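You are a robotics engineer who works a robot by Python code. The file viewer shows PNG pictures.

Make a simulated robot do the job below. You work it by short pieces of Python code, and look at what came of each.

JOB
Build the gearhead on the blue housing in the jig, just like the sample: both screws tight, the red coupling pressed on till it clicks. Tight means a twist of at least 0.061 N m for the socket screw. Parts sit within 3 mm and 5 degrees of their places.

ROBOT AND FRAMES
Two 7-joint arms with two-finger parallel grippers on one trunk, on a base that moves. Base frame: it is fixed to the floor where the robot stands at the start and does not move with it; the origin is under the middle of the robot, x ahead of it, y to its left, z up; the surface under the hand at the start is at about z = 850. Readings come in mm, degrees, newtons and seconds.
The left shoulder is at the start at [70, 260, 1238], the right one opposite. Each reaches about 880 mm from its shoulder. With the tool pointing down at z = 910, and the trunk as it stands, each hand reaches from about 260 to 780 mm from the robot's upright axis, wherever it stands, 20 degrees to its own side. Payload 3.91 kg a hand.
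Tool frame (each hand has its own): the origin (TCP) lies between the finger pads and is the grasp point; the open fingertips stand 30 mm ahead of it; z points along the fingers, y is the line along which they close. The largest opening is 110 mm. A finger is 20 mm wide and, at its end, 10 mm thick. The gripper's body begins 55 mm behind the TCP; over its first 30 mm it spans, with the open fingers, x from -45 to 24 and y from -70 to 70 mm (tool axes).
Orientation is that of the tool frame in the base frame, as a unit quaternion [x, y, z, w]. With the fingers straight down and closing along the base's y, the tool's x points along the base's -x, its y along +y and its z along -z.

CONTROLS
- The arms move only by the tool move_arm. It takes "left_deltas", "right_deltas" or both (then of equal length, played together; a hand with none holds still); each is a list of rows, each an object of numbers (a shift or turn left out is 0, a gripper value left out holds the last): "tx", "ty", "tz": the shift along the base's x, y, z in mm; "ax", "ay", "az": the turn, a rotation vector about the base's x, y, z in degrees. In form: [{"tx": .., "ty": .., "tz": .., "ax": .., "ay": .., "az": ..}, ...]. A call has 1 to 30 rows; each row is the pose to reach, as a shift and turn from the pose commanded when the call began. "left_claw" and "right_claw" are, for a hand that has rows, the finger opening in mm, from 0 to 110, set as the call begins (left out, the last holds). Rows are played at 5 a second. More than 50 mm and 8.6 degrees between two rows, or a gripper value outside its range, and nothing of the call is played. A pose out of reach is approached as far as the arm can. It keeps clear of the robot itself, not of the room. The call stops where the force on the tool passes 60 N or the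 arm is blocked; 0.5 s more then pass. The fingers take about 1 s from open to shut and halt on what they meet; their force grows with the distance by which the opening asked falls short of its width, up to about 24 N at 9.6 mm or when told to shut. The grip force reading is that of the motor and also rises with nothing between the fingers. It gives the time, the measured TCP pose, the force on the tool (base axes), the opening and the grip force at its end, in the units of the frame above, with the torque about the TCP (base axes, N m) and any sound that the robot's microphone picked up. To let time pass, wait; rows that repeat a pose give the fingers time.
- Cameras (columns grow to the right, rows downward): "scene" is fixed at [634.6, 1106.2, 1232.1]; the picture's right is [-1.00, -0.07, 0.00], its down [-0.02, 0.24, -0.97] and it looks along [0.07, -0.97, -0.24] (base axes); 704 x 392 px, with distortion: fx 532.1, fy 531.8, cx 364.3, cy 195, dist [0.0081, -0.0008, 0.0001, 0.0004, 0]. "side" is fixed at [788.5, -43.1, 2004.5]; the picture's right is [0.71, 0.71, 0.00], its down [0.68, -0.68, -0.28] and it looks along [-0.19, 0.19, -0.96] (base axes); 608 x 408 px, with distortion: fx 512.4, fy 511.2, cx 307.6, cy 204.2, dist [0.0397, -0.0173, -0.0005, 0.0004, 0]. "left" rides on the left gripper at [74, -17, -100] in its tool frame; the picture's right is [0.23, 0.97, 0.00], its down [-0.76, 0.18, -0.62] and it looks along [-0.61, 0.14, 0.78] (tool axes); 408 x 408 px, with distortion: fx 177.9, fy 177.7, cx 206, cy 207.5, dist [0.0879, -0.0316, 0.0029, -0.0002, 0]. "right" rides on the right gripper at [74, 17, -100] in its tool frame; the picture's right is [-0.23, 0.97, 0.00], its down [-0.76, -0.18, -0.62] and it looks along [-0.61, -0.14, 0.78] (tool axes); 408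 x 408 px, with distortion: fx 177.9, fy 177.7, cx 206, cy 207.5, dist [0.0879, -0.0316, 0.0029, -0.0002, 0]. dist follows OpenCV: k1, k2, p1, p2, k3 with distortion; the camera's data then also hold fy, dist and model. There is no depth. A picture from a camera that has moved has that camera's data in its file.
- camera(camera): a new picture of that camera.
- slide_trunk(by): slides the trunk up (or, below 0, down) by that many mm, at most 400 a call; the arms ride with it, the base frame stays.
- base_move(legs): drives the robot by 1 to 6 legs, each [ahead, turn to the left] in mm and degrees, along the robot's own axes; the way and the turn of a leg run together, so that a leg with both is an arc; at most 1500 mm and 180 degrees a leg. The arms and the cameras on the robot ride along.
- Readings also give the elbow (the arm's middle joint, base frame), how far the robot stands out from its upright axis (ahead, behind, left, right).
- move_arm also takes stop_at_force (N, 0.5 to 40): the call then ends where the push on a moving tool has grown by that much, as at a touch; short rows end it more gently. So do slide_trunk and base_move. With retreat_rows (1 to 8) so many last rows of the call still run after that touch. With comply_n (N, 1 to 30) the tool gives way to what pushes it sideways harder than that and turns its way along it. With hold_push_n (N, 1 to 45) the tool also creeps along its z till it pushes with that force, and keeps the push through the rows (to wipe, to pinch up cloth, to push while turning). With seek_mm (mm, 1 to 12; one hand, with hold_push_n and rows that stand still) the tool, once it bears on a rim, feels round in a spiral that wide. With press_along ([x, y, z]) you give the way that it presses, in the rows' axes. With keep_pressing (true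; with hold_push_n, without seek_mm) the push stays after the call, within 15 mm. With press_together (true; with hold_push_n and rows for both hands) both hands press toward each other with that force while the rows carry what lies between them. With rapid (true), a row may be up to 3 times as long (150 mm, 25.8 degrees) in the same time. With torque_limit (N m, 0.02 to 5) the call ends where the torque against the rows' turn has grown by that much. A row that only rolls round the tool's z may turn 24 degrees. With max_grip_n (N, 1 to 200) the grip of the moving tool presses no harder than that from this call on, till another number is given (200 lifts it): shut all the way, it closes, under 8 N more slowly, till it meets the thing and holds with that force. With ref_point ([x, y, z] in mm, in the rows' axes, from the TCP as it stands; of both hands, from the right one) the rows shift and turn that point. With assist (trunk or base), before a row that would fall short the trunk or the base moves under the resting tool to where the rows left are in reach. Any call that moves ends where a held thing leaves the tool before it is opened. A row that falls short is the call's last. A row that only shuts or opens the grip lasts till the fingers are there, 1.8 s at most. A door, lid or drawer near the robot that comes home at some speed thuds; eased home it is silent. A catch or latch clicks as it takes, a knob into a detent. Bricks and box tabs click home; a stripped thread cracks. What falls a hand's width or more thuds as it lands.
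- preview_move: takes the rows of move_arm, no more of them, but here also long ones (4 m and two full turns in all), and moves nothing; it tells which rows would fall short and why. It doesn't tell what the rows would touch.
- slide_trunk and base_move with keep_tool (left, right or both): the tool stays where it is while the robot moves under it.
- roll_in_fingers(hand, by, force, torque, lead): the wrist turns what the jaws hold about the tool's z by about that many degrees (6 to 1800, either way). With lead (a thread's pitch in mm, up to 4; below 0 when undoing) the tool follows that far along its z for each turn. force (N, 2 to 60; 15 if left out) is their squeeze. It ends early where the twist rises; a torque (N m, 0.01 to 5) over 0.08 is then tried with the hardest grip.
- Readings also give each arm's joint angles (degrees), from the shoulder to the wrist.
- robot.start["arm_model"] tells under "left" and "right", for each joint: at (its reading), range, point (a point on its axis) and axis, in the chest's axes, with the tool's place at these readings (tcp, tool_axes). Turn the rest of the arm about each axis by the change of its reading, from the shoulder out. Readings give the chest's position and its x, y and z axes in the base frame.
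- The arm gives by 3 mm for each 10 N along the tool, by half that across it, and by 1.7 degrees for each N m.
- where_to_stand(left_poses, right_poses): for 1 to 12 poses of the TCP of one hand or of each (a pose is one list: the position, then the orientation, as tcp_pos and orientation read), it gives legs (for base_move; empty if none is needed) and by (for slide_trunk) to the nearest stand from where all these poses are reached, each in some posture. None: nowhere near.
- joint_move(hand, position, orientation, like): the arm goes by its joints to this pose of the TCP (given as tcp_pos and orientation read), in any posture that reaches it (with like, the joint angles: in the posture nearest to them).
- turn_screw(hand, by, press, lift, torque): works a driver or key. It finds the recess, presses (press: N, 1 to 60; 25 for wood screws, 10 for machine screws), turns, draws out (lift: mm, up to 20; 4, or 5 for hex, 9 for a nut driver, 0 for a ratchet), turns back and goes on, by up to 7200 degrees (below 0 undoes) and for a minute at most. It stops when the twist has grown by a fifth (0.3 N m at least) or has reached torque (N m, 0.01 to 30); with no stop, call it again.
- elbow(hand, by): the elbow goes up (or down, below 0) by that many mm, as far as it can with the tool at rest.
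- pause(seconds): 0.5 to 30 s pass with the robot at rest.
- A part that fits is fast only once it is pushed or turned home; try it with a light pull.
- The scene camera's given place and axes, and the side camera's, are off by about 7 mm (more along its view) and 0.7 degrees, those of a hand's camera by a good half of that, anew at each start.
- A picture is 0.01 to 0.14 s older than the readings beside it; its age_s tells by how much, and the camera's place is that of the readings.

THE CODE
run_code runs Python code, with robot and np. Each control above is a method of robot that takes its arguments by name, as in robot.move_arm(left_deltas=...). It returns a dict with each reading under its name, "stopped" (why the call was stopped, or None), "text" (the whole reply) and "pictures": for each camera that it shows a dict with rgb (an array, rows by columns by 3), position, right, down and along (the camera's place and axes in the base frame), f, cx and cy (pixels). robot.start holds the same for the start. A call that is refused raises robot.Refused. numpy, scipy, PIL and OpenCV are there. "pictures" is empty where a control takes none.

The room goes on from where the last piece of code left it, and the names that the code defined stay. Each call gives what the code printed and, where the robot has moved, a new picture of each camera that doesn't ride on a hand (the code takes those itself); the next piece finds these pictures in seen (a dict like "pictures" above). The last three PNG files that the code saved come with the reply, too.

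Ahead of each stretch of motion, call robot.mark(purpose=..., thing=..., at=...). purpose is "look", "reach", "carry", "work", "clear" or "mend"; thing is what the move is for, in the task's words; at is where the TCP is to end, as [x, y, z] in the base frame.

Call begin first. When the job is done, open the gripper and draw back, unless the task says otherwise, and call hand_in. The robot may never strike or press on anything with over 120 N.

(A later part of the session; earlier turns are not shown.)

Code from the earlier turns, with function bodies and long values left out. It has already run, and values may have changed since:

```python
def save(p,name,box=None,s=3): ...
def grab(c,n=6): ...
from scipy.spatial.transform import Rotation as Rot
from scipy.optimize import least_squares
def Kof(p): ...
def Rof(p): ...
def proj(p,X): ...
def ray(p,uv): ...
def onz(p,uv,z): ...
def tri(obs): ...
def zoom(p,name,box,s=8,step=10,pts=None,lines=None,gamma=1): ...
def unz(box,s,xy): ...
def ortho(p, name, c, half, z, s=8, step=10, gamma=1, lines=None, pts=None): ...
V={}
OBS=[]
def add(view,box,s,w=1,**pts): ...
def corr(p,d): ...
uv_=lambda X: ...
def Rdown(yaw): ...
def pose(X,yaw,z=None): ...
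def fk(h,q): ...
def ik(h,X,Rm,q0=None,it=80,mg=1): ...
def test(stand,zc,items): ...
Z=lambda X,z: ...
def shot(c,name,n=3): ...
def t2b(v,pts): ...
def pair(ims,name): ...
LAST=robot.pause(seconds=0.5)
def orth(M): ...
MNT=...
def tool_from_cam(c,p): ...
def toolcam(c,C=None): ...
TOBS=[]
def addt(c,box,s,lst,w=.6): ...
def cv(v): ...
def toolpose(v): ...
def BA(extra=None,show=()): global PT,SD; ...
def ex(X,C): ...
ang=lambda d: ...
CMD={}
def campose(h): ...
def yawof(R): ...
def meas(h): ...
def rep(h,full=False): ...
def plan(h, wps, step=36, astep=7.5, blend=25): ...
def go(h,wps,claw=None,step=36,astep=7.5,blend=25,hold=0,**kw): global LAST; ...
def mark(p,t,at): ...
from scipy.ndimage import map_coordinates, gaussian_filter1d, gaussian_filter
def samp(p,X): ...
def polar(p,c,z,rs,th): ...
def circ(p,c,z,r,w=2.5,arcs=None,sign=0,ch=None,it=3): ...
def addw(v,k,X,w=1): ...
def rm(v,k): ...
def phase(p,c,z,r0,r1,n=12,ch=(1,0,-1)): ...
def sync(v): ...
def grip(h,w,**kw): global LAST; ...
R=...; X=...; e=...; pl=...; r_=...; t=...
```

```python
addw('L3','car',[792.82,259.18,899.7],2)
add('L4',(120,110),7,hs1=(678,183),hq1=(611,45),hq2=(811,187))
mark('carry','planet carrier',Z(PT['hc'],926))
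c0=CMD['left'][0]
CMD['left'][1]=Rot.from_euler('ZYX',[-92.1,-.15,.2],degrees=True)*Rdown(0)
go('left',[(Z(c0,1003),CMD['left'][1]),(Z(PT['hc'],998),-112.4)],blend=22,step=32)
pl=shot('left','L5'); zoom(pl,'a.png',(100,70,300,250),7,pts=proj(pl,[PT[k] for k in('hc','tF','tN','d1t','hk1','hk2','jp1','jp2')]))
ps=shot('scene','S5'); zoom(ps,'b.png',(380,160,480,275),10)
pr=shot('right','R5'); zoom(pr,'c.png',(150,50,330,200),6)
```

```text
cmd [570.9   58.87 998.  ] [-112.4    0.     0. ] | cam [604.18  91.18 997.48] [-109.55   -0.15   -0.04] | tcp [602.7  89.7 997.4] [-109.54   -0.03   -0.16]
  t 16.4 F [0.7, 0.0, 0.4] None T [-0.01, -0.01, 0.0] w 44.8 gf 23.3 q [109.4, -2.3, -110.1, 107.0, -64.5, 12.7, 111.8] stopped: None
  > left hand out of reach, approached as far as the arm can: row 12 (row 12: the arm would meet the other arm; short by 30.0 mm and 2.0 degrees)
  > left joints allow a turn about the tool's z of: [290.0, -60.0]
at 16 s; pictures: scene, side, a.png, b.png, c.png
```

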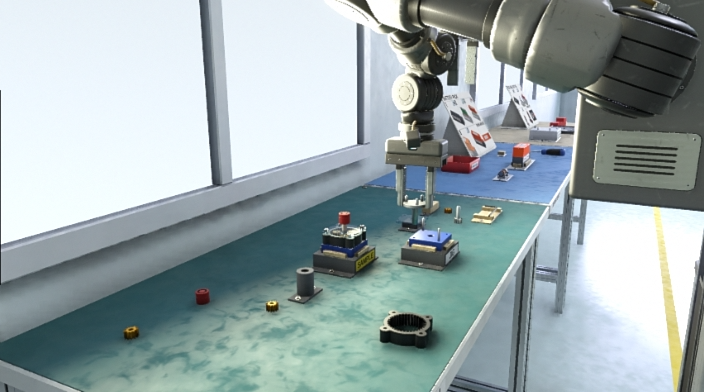

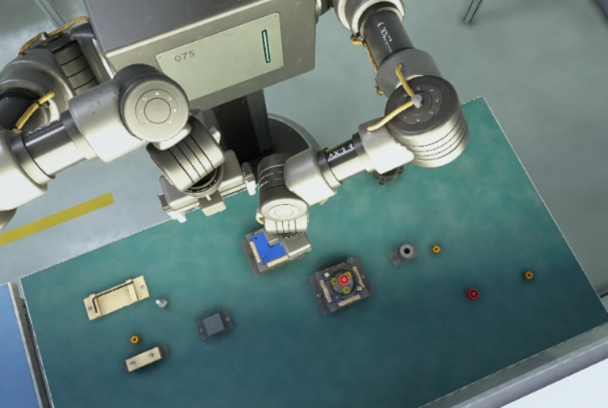

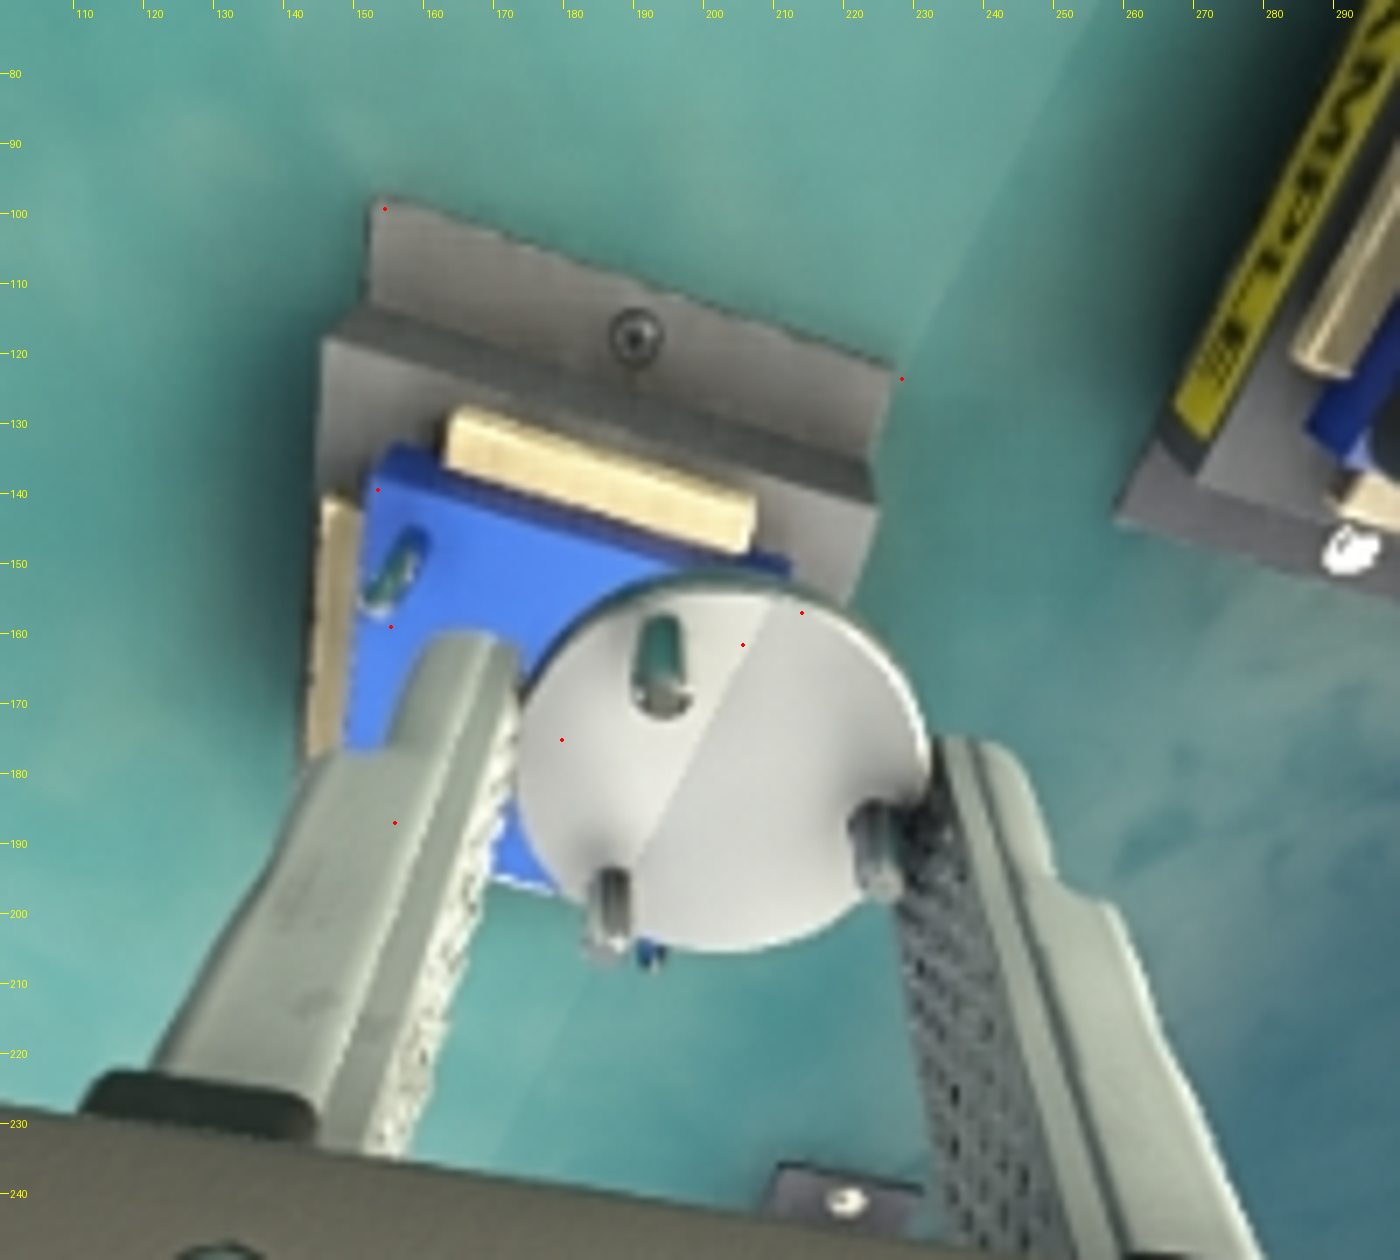

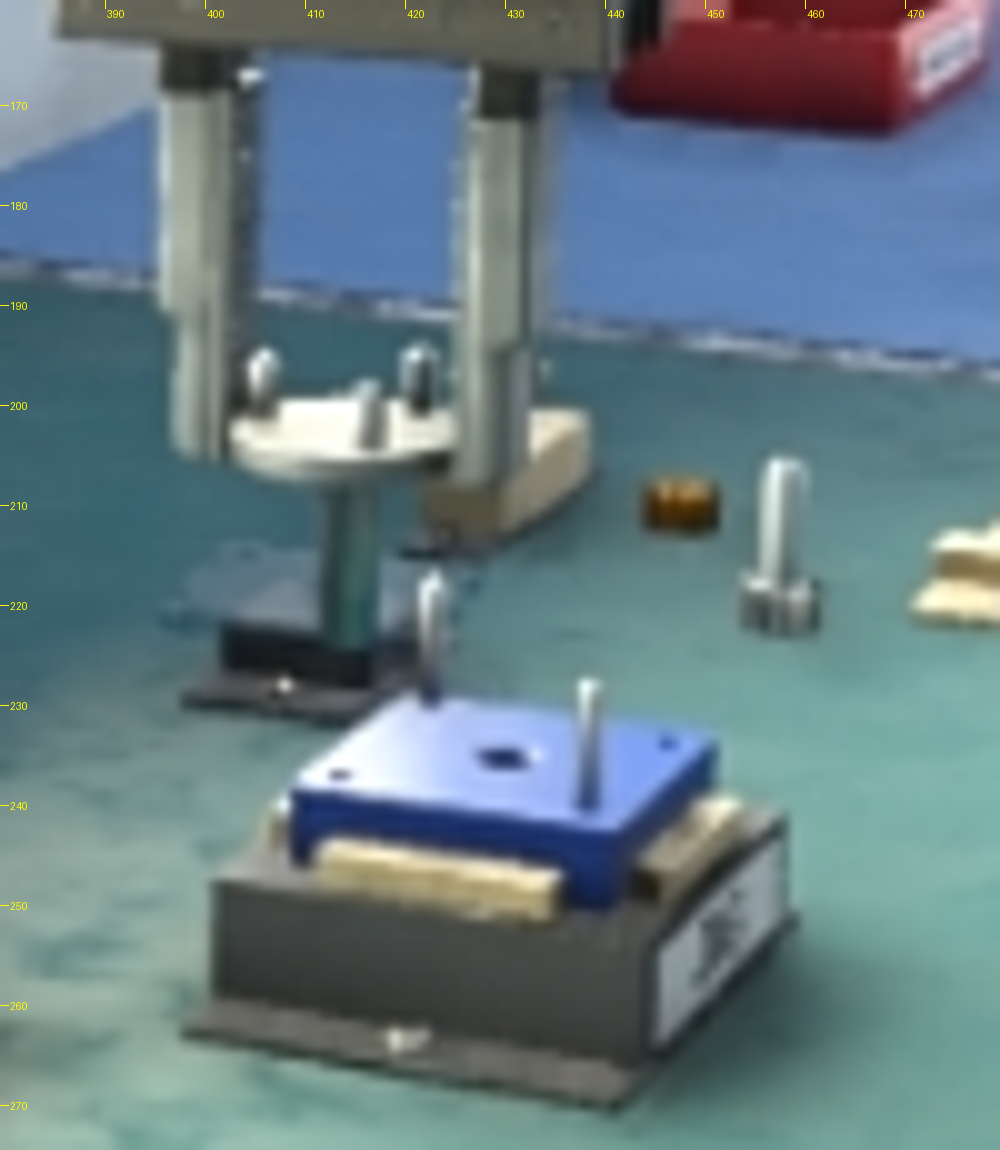

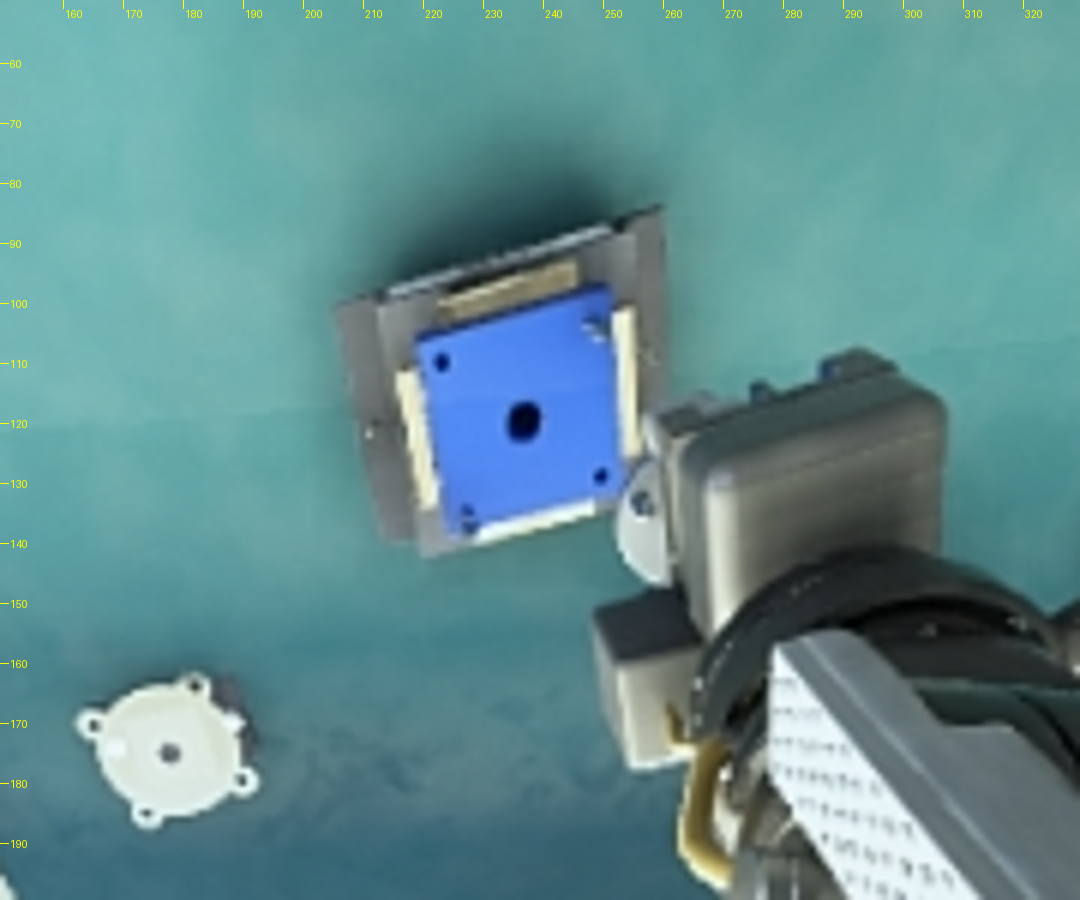

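```python
mark('reach','planet gear',Z(PT['p3'],886))
rows,end=plan('right',[([490,-120,1190],-65),(Z(PT['p3'],965),-150)],blend=60); print(len(rows),robot.preview_move(right_deltas=rows)['text'])
go('right',[([490,-120,1190],-65),(Z(PT['p3'],965),-150)],claw=32,blend=60)
rep('left')
pr=shot('right','R6'); zoom(pr,'a.png',(0,0,408,260),3.7,pts=proj(pr,[PT[k] for k in('p3','s1','s2','sun','kL','kS','rs1','rs2','cov')]))
pl=shot('left','L6'); zoom(pl,'b.png',(100,0,408,250),5,pts=proj(pl,[PT[k] for k in('hc','tF','tN','d1t','hk1','hk2','jp1','jp2')]))
```

```text
19 every row is in reach
cmd [ 505.37 -289.27  965.  ] [-150.    0.    0.] | cam [ 504.79 -292.12  966.51] [-150.08   -0.2    -0.19] | tcp [ 505.8 -292.2  964.8] [-150.2   -0.3   -0.2]
  t 20.9 F [-0.7, 0.3, 0.7] None T [0.01, 0.03, -0.01] w 31.9 gf 0.1 q [111.1, 51.0, -125.6, 107.9, -68.3, 6.9, -88.5] stopped: None
  > right joints allow a turn about the tool's z of: [260.0, -80.0]
cmd [570.9   58.87 998.  ] [-112.4    0.     0. ] | cam [604.04  91.03 997.54] [-109.55   -0.11   -0.02] | tcp [602.6  89.7 997.4] [-109.54   -0.03   -0.16]
  t 20.9 F [1.0, -1.4, -0.7] None T [-0.01, -0.01, 0.01] w 44.8 gf 23.5 q [109.3, -2.3, -110.2, 107.0, -64.5, 12.6, 111.8] stopped: None
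  > right joints allow a turn about the tool's z of: [260.0, -80.0]
at 21 s; pictures: scene, side, a.png, b.png
```

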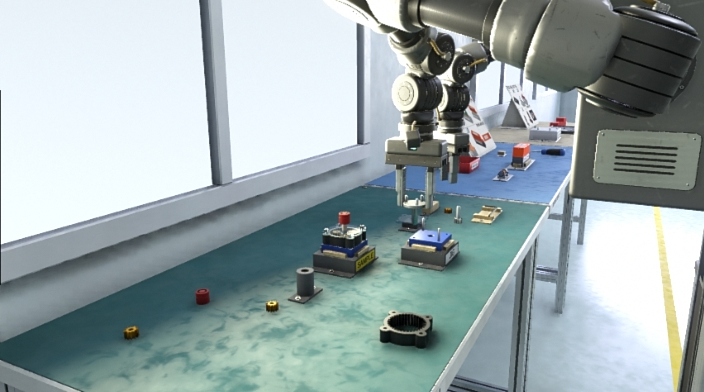

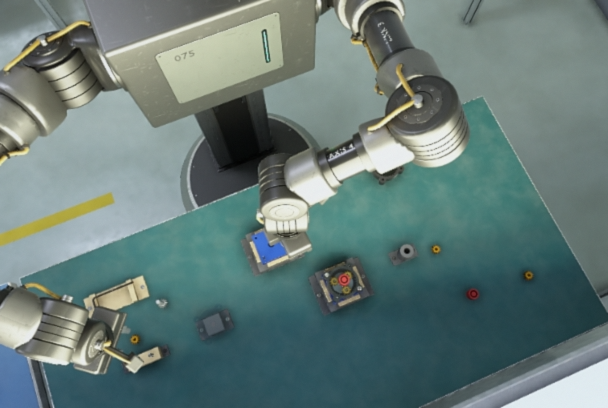

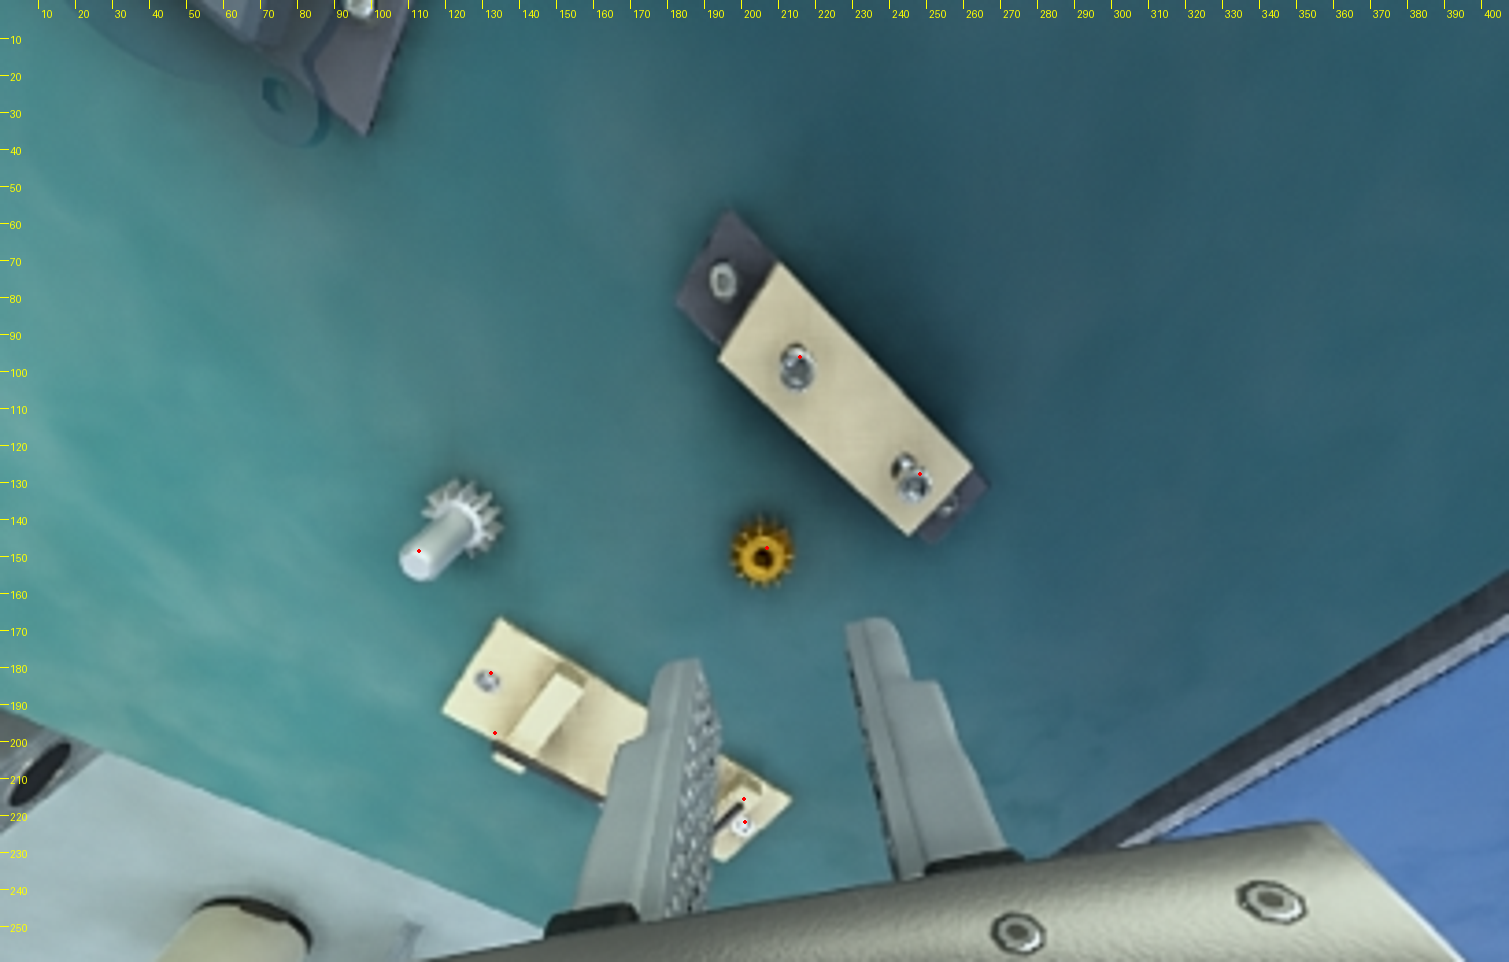

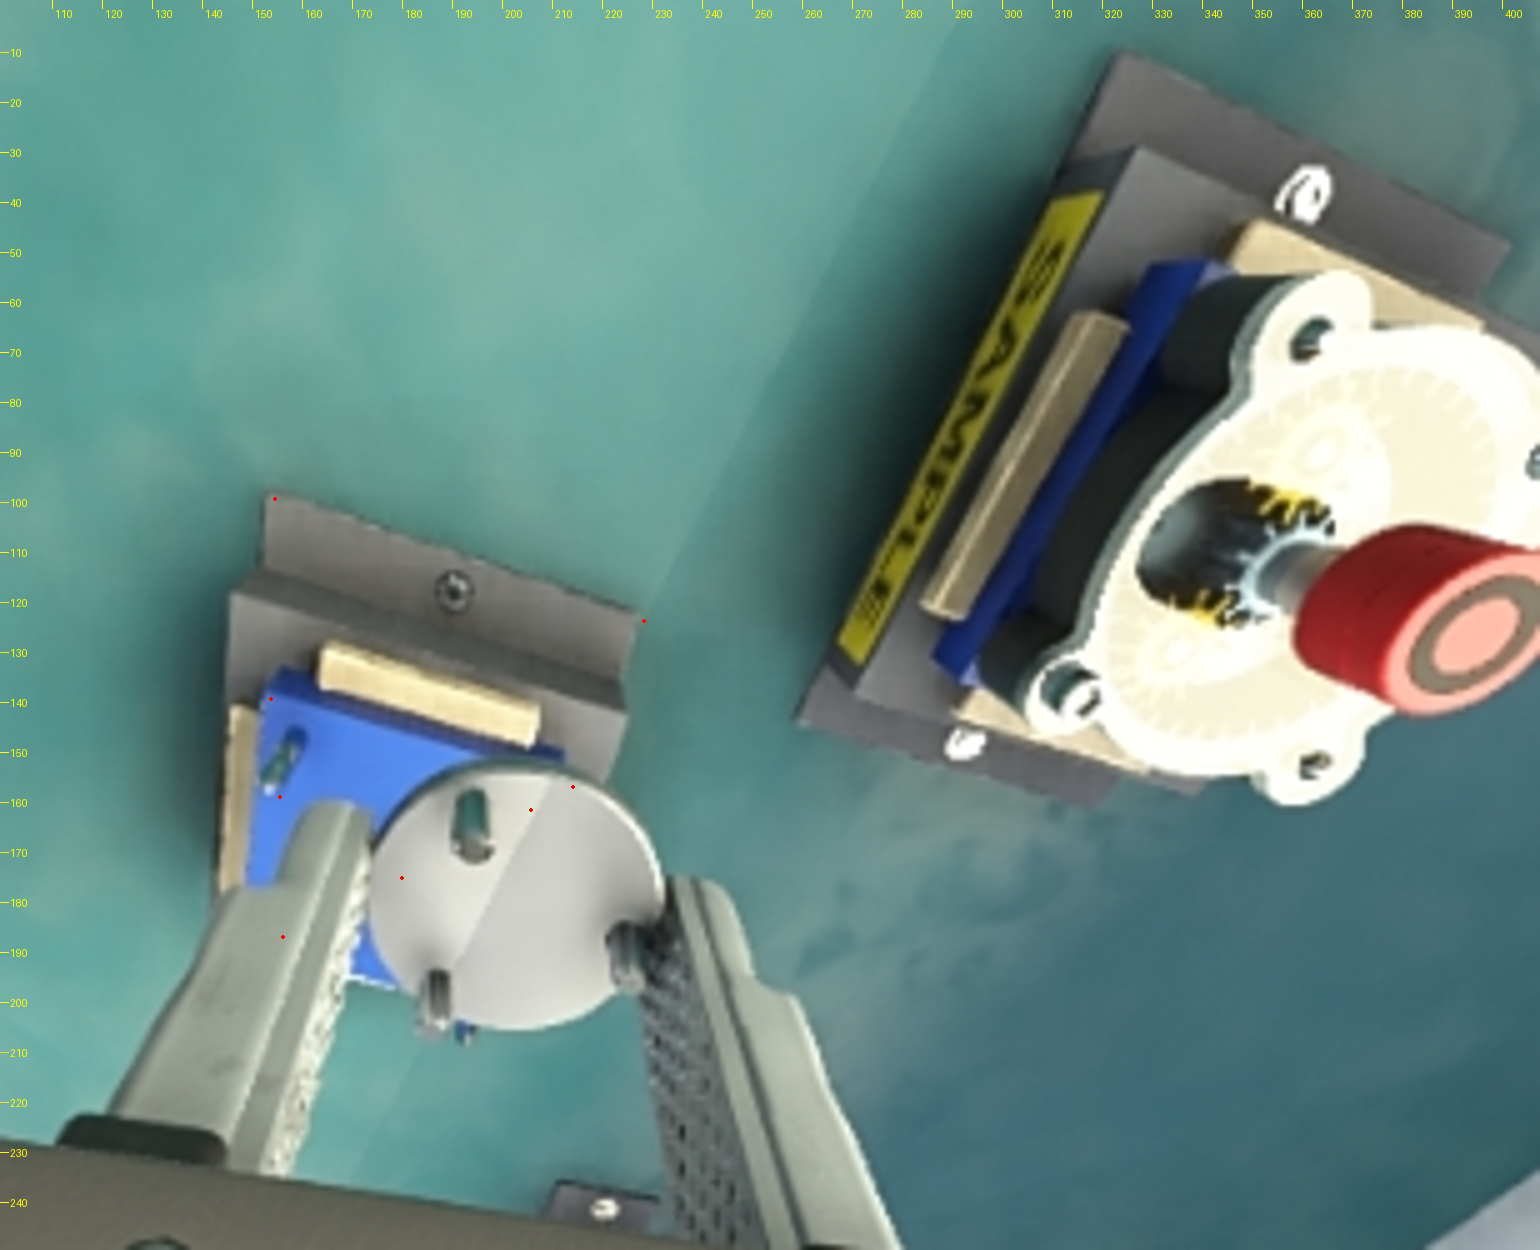

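```python
zoom(pr,'a.png',(185,80,265,165),14)
pair([zoom(pl,None,(295,120,335,160),16),zoom(V['L1'][1],None,(5,90,45,130),16)],'b.png')
zoom(pr,'c.png',(100,120,220,240),10)
```

```text
at 21 s; pictures: a.png, b.png, c.png
```

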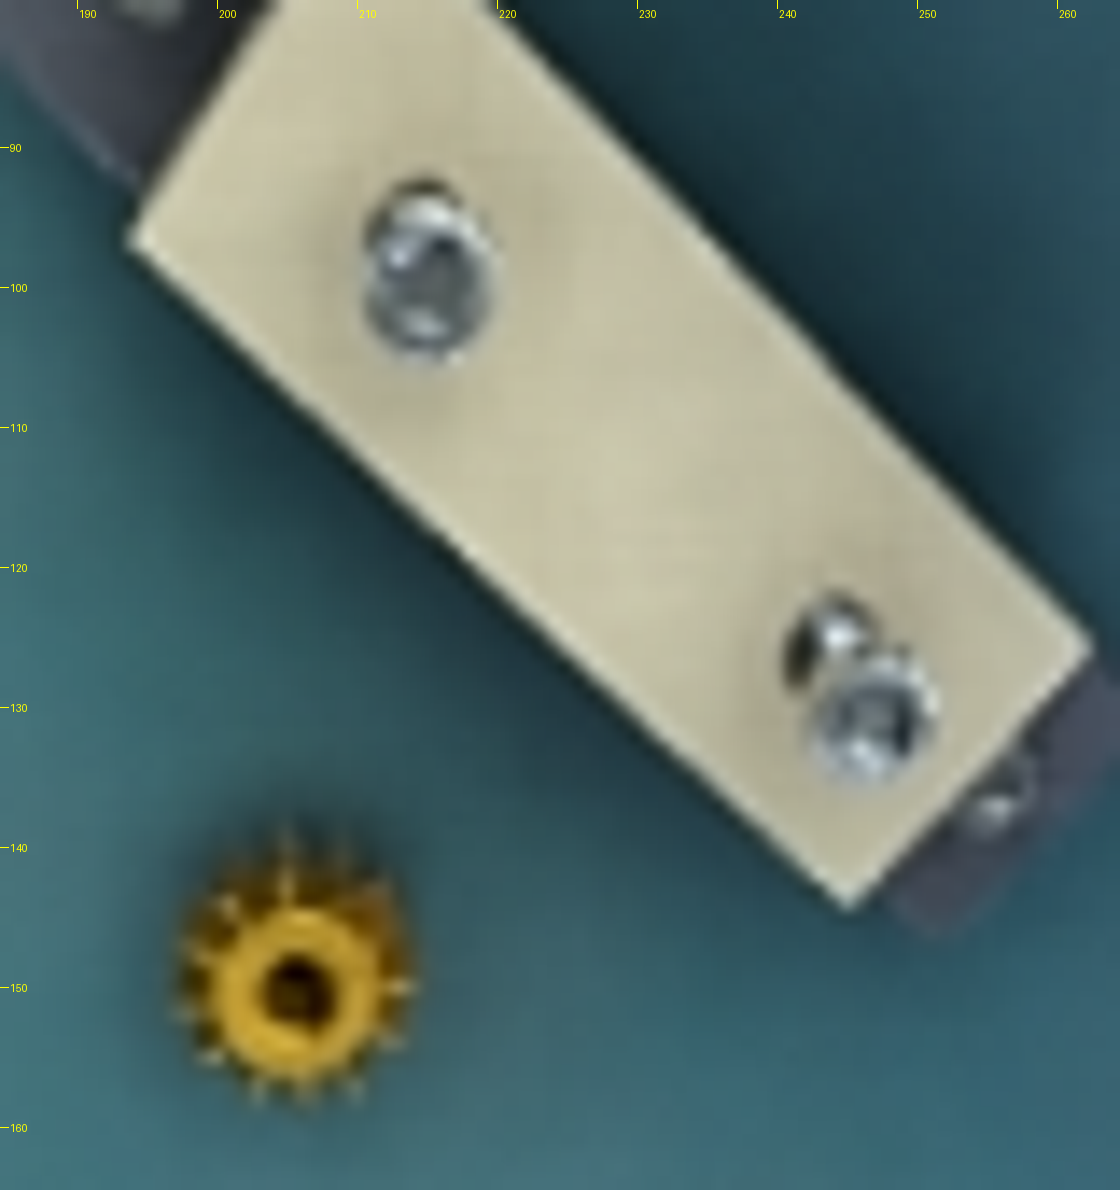

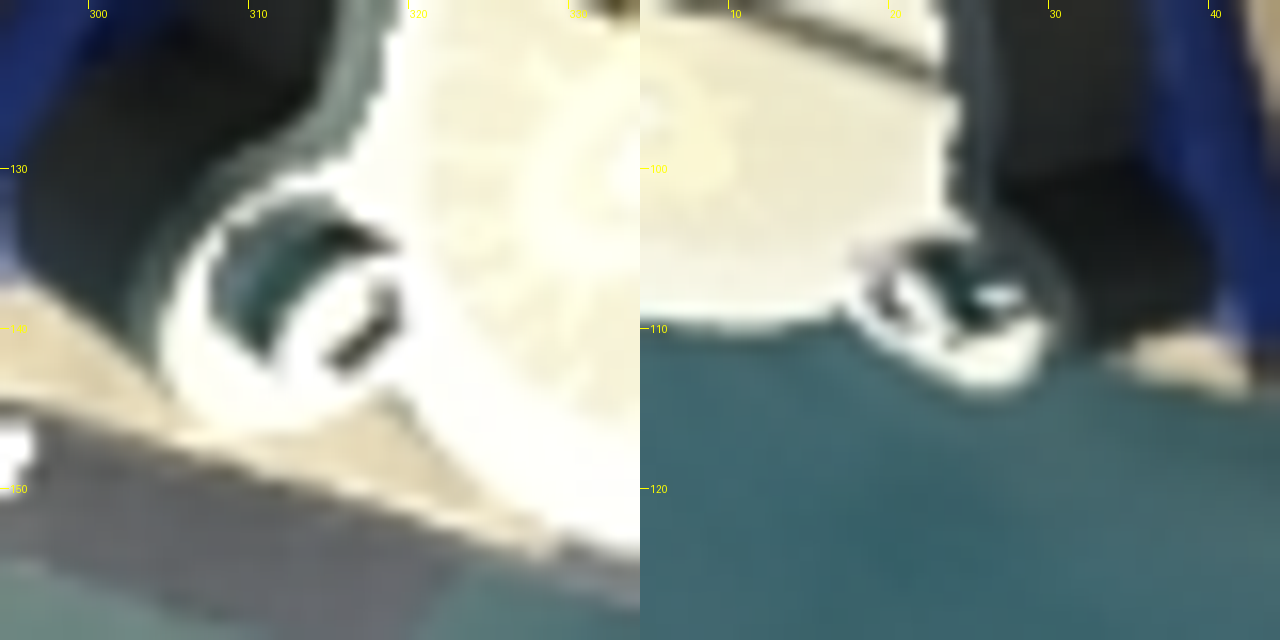

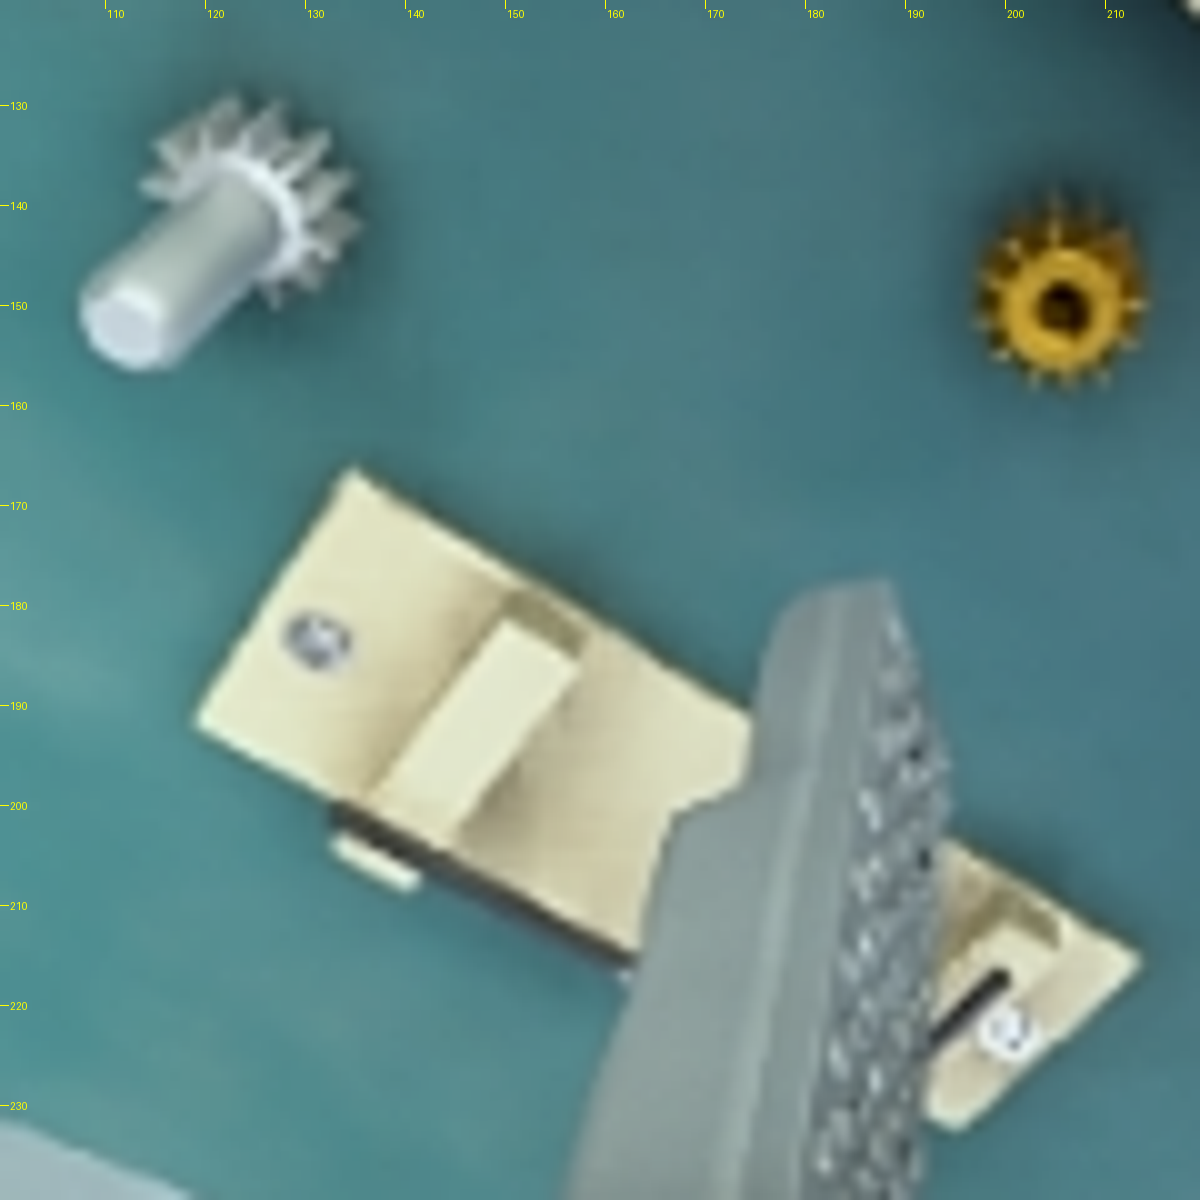

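```python
add('R6',(185,80),14,s2=(428,290),s1=(872,718),p3=(297,996),bk1=(126,240),bk2=(848,912),bk3=(1096,647))
add('R6',(100,120),10,sun=(122,332),rs2=(317,641),rk3=(352,466),rk2=(194,720),rk4=(1143,961),kL=(330,812),kS=(1004,975),rs1=(1007,1029))
add('side0',(70,265),8,bk1=(704,652),bk2=(443,763),bk3=(474,857))
add('right0',(110,110),11,bk1=(667,855))
add('L6',(100,0),5,jp1=(266,489),jp2=(637,612),hk1=(261,693),d1t=(269,788))
add('L5',(100,70),7,jp1=(373,195),jp2=(893,367),hk1=(367,480),d1t=(377,611),js=(636,339),jb1=(323,339),jb2=(881,505))
OBS[:]=[o for o in OBS if o[0]!='L6' and o[1] not in('d1b','d2b')]
add('left0',(0,30),6,js=(408,503),jb1=(356,343),jb2=(302,636))
add('scene0',(390,185),12,w=.7,jb1=(657,824),jb2=(134,757))
rm('scene0','jp1');rm('scene0','jp2'); add('scene0',(390,185),12,w=.7,jp1=(620,1020),jp2=(97,928))
SV=np.array([1.2,1.2,1.2,.12,.12,.12])
def ex(X,C):
    r=[]
    for grp in GR:
        g=[k for k in grp if k in X]
        if len(g)>1: m=np.mean([X[k][2] for k in g]); r+=[(X[k][2]-m)/.15 for k in g]
    r+=list((X['tF']+X['tN']-2*X['hc'])[:2]/.1)
    r.append((np.linalg.norm(X['hk1']-X['hc'])-np.linalg.norm(X['hk2']-X['hc']))/.3)
    return r
GR=[('p1','p2','p3'),('rA','rB','rC','rD'),('hc','tF','tN','hk1','hk2'),('cov','cvA','cvB','cvC','cvD'),('jp1','jp2'),('jb1','jb2'),('rk1','rk2','rk3','rk4'),('bk1','bk2','bk3'),('s1','s2'),('hq1','hq2')]
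BA(ex,['hc','tF','tN','d1t','hk1','hk2','jp1','jp2','jb1','jb2','js','p3','sun','s1','s2','bk1','kL','kS','rk2'])
print(toolpose('L5')[0],yawof(toolpose('L5')[1]),toolpose('R6')[0])
def tv(v):
    # picture with the camera posed in a flipped tool frame (x,y,z)->(-x,y,-z): like the base frame at yaw 0, origin at TCP
    p=toolcam(V[v][0]); p['rgb']=V[v][1]['rgb']; F=np.array([-1,1,-1.])
    for k in('position','right','down','along'): p[k]=p[k]*F
    return p
F3=np.array([-1,1,-1.])
for z in(-24,-25,-26): print(circ(tv('L5'),[0,0],z,23))
t,R=toolpose('L5'); c=t+R.apply([0.2,0.3,25])
th=np.linspace(0,2*np.pi,40); ring_=lambda c,r,z:np.c_[c[0]+r*np.cos(th),c[1]+r*np.sin(th),np.full(len(th),z)]
ps=cv('S5'); zoom(ps,'b.png',(395,190,445,245),18,lines=[proj(ps,ring_(c,23,c[2])),proj(ps,ring_(c,6,c[2]-42)),proj(ps,ring_(PT['hc'],6,PT['hc'][2]))])
```

```text
cost 491.06822191479387 227
scene [ 1.55 -1.17  6.03  0.47  0.24  0.17] [1.98 2.26 2.15 0.12 0.11 0.13]
side [-0.8   1.14 -1.76  0.04  0.09  0.45] [3.01 3.72 1.95 0.19 0.14 0.1 ]
left [ 2.92  0.66  6.33 -0.16  0.08 -0.1 ] [0.53 0.45 0.44 0.17 0.18 0.12]
right [-4.14 -1.05 -2.84 -0.1   0.09  0.41] [0.57 0.51 0.66 0.16 0.15 0.12]
  R1 [-0.1   0.5  -0.1   0.02  0.02 -0.  ]
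  L2 [ 0.35 -0.74  0.33  0.01  0.   -0.01]
  L3 [ 0.52  0.47  0.08 -0.02  0.02  0.  ]
  L4 [ 0.18  0.75  0.21 -0.05  0.01  0.01]
  R6 [ 0.23 -1.49 -1.05  0.04  0.03  0.08]
  L5 [ 0.38  0.67  0.41 -0.08  0.03  0.03]
hc [570.53  59.55 895.92] [0.64 0.68 0.97] scene0:0.3 side0:0.3 left0:0.3 R1:0.1
tF [604.52  73.66 895.93] [0.66 0.72 0.97] scene0:0.3 side0:0.1 left0:0.2 R1:0.1
tN [536.54  45.45 895.88] [0.71 0.76 0.97] scene0:0.1 side0:0.1 R1:0.1
d1t [556.3   95.06 924.41] [0.67 0.79 1.07] scene0:0.3 left0:0.2 L5:0.1
hk1 [551.48 104.32 895.93] [0.68 0.69 0.97] scene0:0.3 left0:0.7 R1:0.1 L5:0.4
hk2 [615.21  78.17 895.83] [0.69 0.77 0.97] scene0:0.5 left0:0.2 R1:0.3
jp1 [551.74 134.87 852.12] [0.68 0.72 1.12] left0:0.1 R1:0.3 L5:0.0 scene0:0.2
jp2 [635.31 100.59 852.14] [0.7  0.77 1.13] left0:0.2 R1:0.4 L5:0.3 scene0:0.4
jb1 [545.38 120.54 879.06] [0.7  0.74 1.16] L5:0.1 left0:0.4 scene0:0.8
jb2 [629.86  86.29 879.04] [0.7  0.85 1.17] L5:0.3 left0:0.4 scene0:0.5
js [590.76 111.22 857.47] [0.72 0.87 1.77] L5:0.3 left0:0.4
p3 [ 504.34 -288.78  860.48] [1.05 1.12 1.04] scene0:0.5 side0:0.1 right0:0.1 R1:0.2 R6:0.3
sun [ 487.58 -197.16  893.13] [0.95 0.96 1.09] scene0:0.5 side0:0.2 right0:0.2 R1:0.4 R6:0.4
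s1 [ 543.75 -317.07  890.25] [1.03 1.22 1.32] R1:0.2 right0:0.4 scene0:0.1 R6:0.1
s2 [ 558.53 -280.78  890.26] [0.97 1.11 1.32] right0:0.2 scene0:0.4 R6:0.1
bk1 [ 552.94 -262.16  869.52] [0.97 1.06 1.77] R6:0.2 side0:0.4 right0:0.4
kL [ 408.78 -210.61  864.98] [1.05 1.03 1.17] scene0:0.4 side0:0.1 right0:0.2 R1:0.3 R6:0.5
kS [ 404.59 -308.86  865.55] [1.17 1.21 1.19] scene0:0.1 side0:0.3 right0:0.2 R1:0.0 R6:0.2
rk2 [ 408.93 -188.24  852.9 ] [1.06 1.01 1.16] side0:0.2 right0:0.1 R1:0.6 R6:0.3
[604.53  90.21 997.69] [-109.56   -0.22    0.02] [ 506.69 -291.85  966.34]
(array([ -0.79,  -0.01, -24.  ]), np.float64(23.01027484613339), np.float64(0.25062093345156455))
(array([ -0.22,   0.1 , -25.  ]), np.float64(23.208116197107906), np.float64(0.22445052963465528))
(array([  0.37,   0.2 , -26.  ]), np.float64(23.397228343992087), np.float64(0.26147176104747594))
at 21 s; pictures: b.png
```

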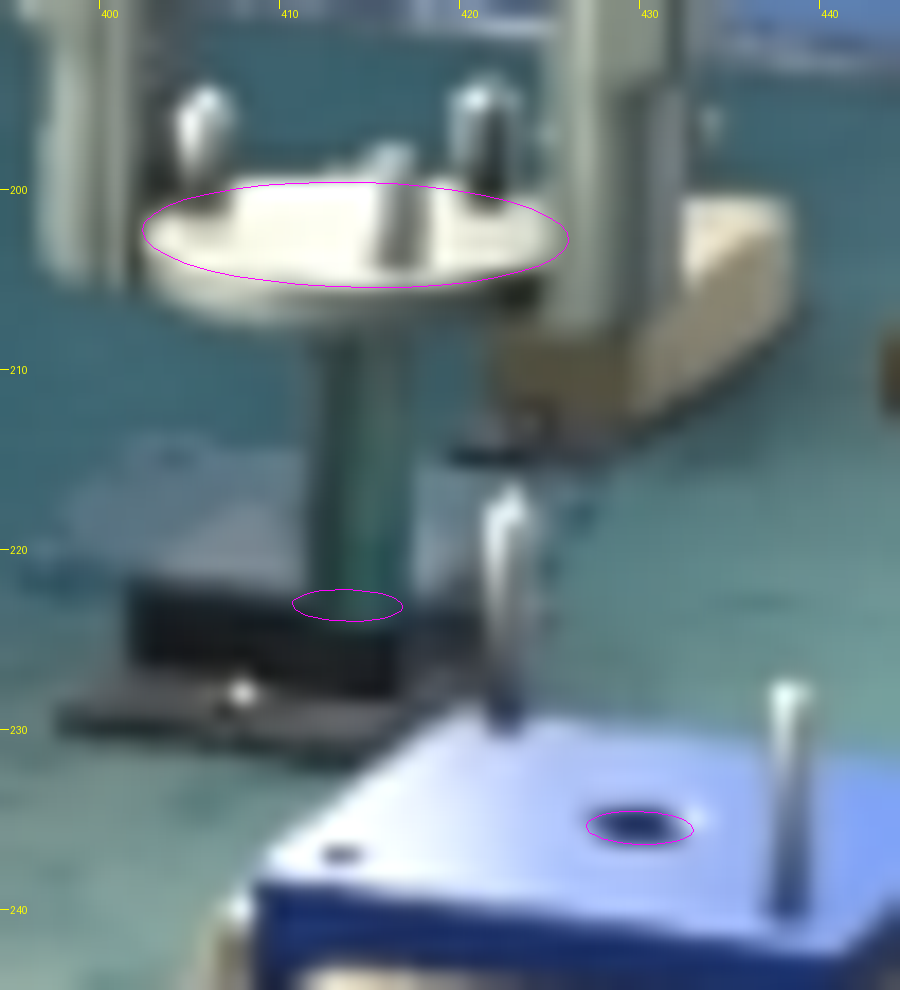

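```python
def bad(th=1):
    for o in OBS:
        if o[1] in PT:
            e=proj(cv(o[0]),PT[o[1]])[0]-o[2]
            if np.linalg.norm(e)>th: print(o[0],o[1],e)
    for o in TOBS: 
        e=proj(toolcam(o[0]),o[1])[0]-o[2]
        if np.linalg.norm(e)>th*.6: print(o[0],o[1],e)
bad(); print([ (k,PT[k]) for k in PT if k[:2] in('bk','rk')])
```

```text
left [-10. -55.  30.] [0.03 0.76]
left [10.  32.1 30. ] [-0.46 -0.65]
left [-10.   32.1  30. ] [-0.58  0.39]
[('rk1', array([ 356.7 , -313.97,  852.94])), ('rk2', array([ 408.93, -188.24,  852.9 ])), ('rk3', array([ 455.07, -207.46,  852.89])), ('rk4', array([ 403.05, -332.29,  852.97])), ('bk1', array([ 552.94, -262.16,  869.52])), ('bk2', array([ 530.42, -322.36,  885.57])), ('bk3', array([ 545.58, -342.7 ,  853.47]))]
at 21 s; pictures: none, as the robot has not moved
```

```python
OBS[:]=[o for o in OBS if o[1] not in('bk2','bk3')]
BA(ex,['hc','d1t'])
sync('L5')
mark('carry','planet carrier',Z(PT['hc'],926))
go('left',[(Z(PT['hc']+[1.1,0,0],970),-112.4)],step=25)
pl=shot('left','L7'); zoom(pl,'a.png',(100,70,300,250),7,pts=proj(pl,[PT[k] for k in('hc','tF','tN','d1t','hk1','hk2','jp1','jp2','jb1','jb2','js')]))
ps=shot('scene','S7'); t,R=toolpose('L7'); c=t+R.apply([0.5,0.1,24.5])
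zoom(ps,'b.png',(405,200,455,245),20,lines=[proj(ps,ring_(c,23,c[2])),proj(ps,ring_(PT['hc'],6,c[2]-42)),proj(ps,ring_(PT['hc'],6,PT['hc'][2]))])
```

```text
cost 51.47196011463768 222
scene [ 0.76 -2.48  4.29  0.35  0.3   0.12] [1.99 2.25 2.14 0.12 0.11 0.13]
side [-2.84 -0.95 -1.79 -0.03  0.19  0.47] [3.05 3.75 1.95 0.19 0.14 0.1 ]
left [ 2.71  0.71  6.32 -0.12  0.14 -0.07] [0.53 0.45 0.44 0.16 0.18 0.12]
right [-4.12 -0.75 -2.43  0.04  0.08  0.47] [0.56 0.5  0.65 0.16 0.15 0.13]
  R1 [-0.36  0.1   0.12  0.03 -0.    0.05]
  L2 [ 0.19 -1.28  0.4   0.02  0.   -0.01]
  L3 [ 0.43 -0.05  0.    0.    0.01  0.  ]
  L4 [ 0.06  0.43 -0.06 -0.01  0.    0.  ]
  R6 [-0.09 -1.53 -0.63  0.02  0.03  0.03]
  L5 [ 0.13  0.77  0.69 -0.03 -0.02  0.03]
hc [569.81  59.99 895.48] [0.64 0.69 0.96] scene0:0.2 side0:0.3 left0:0.2 R1:0.1
d1t [555.67  94.78 923.37] [0.66 0.79 1.06] scene0:0.2 left0:0.1 L5:0.1
cmd [570.91  59.99 970.  ] [-112.4    0.     0. ] | cam [572.09  59.13 970.54] [-112.21   -0.15    0.15] | tcp [572.   59.5 969.9] [-112.17    0.03    0.16]
  t 22.1 F [-0.1, -0.2, -1.0] None T [0.01, 0.0, -0.01] w 44.8 gf 24.1 q [106.0, -8.9, -110.5, 103.2, -64.1, 10.1, 112.0] stopped: None
  > left joints allow a turn about the tool's z of: [220.0, -60.0]
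at 22 s; pictures: scene, side, a.png, b.png
```

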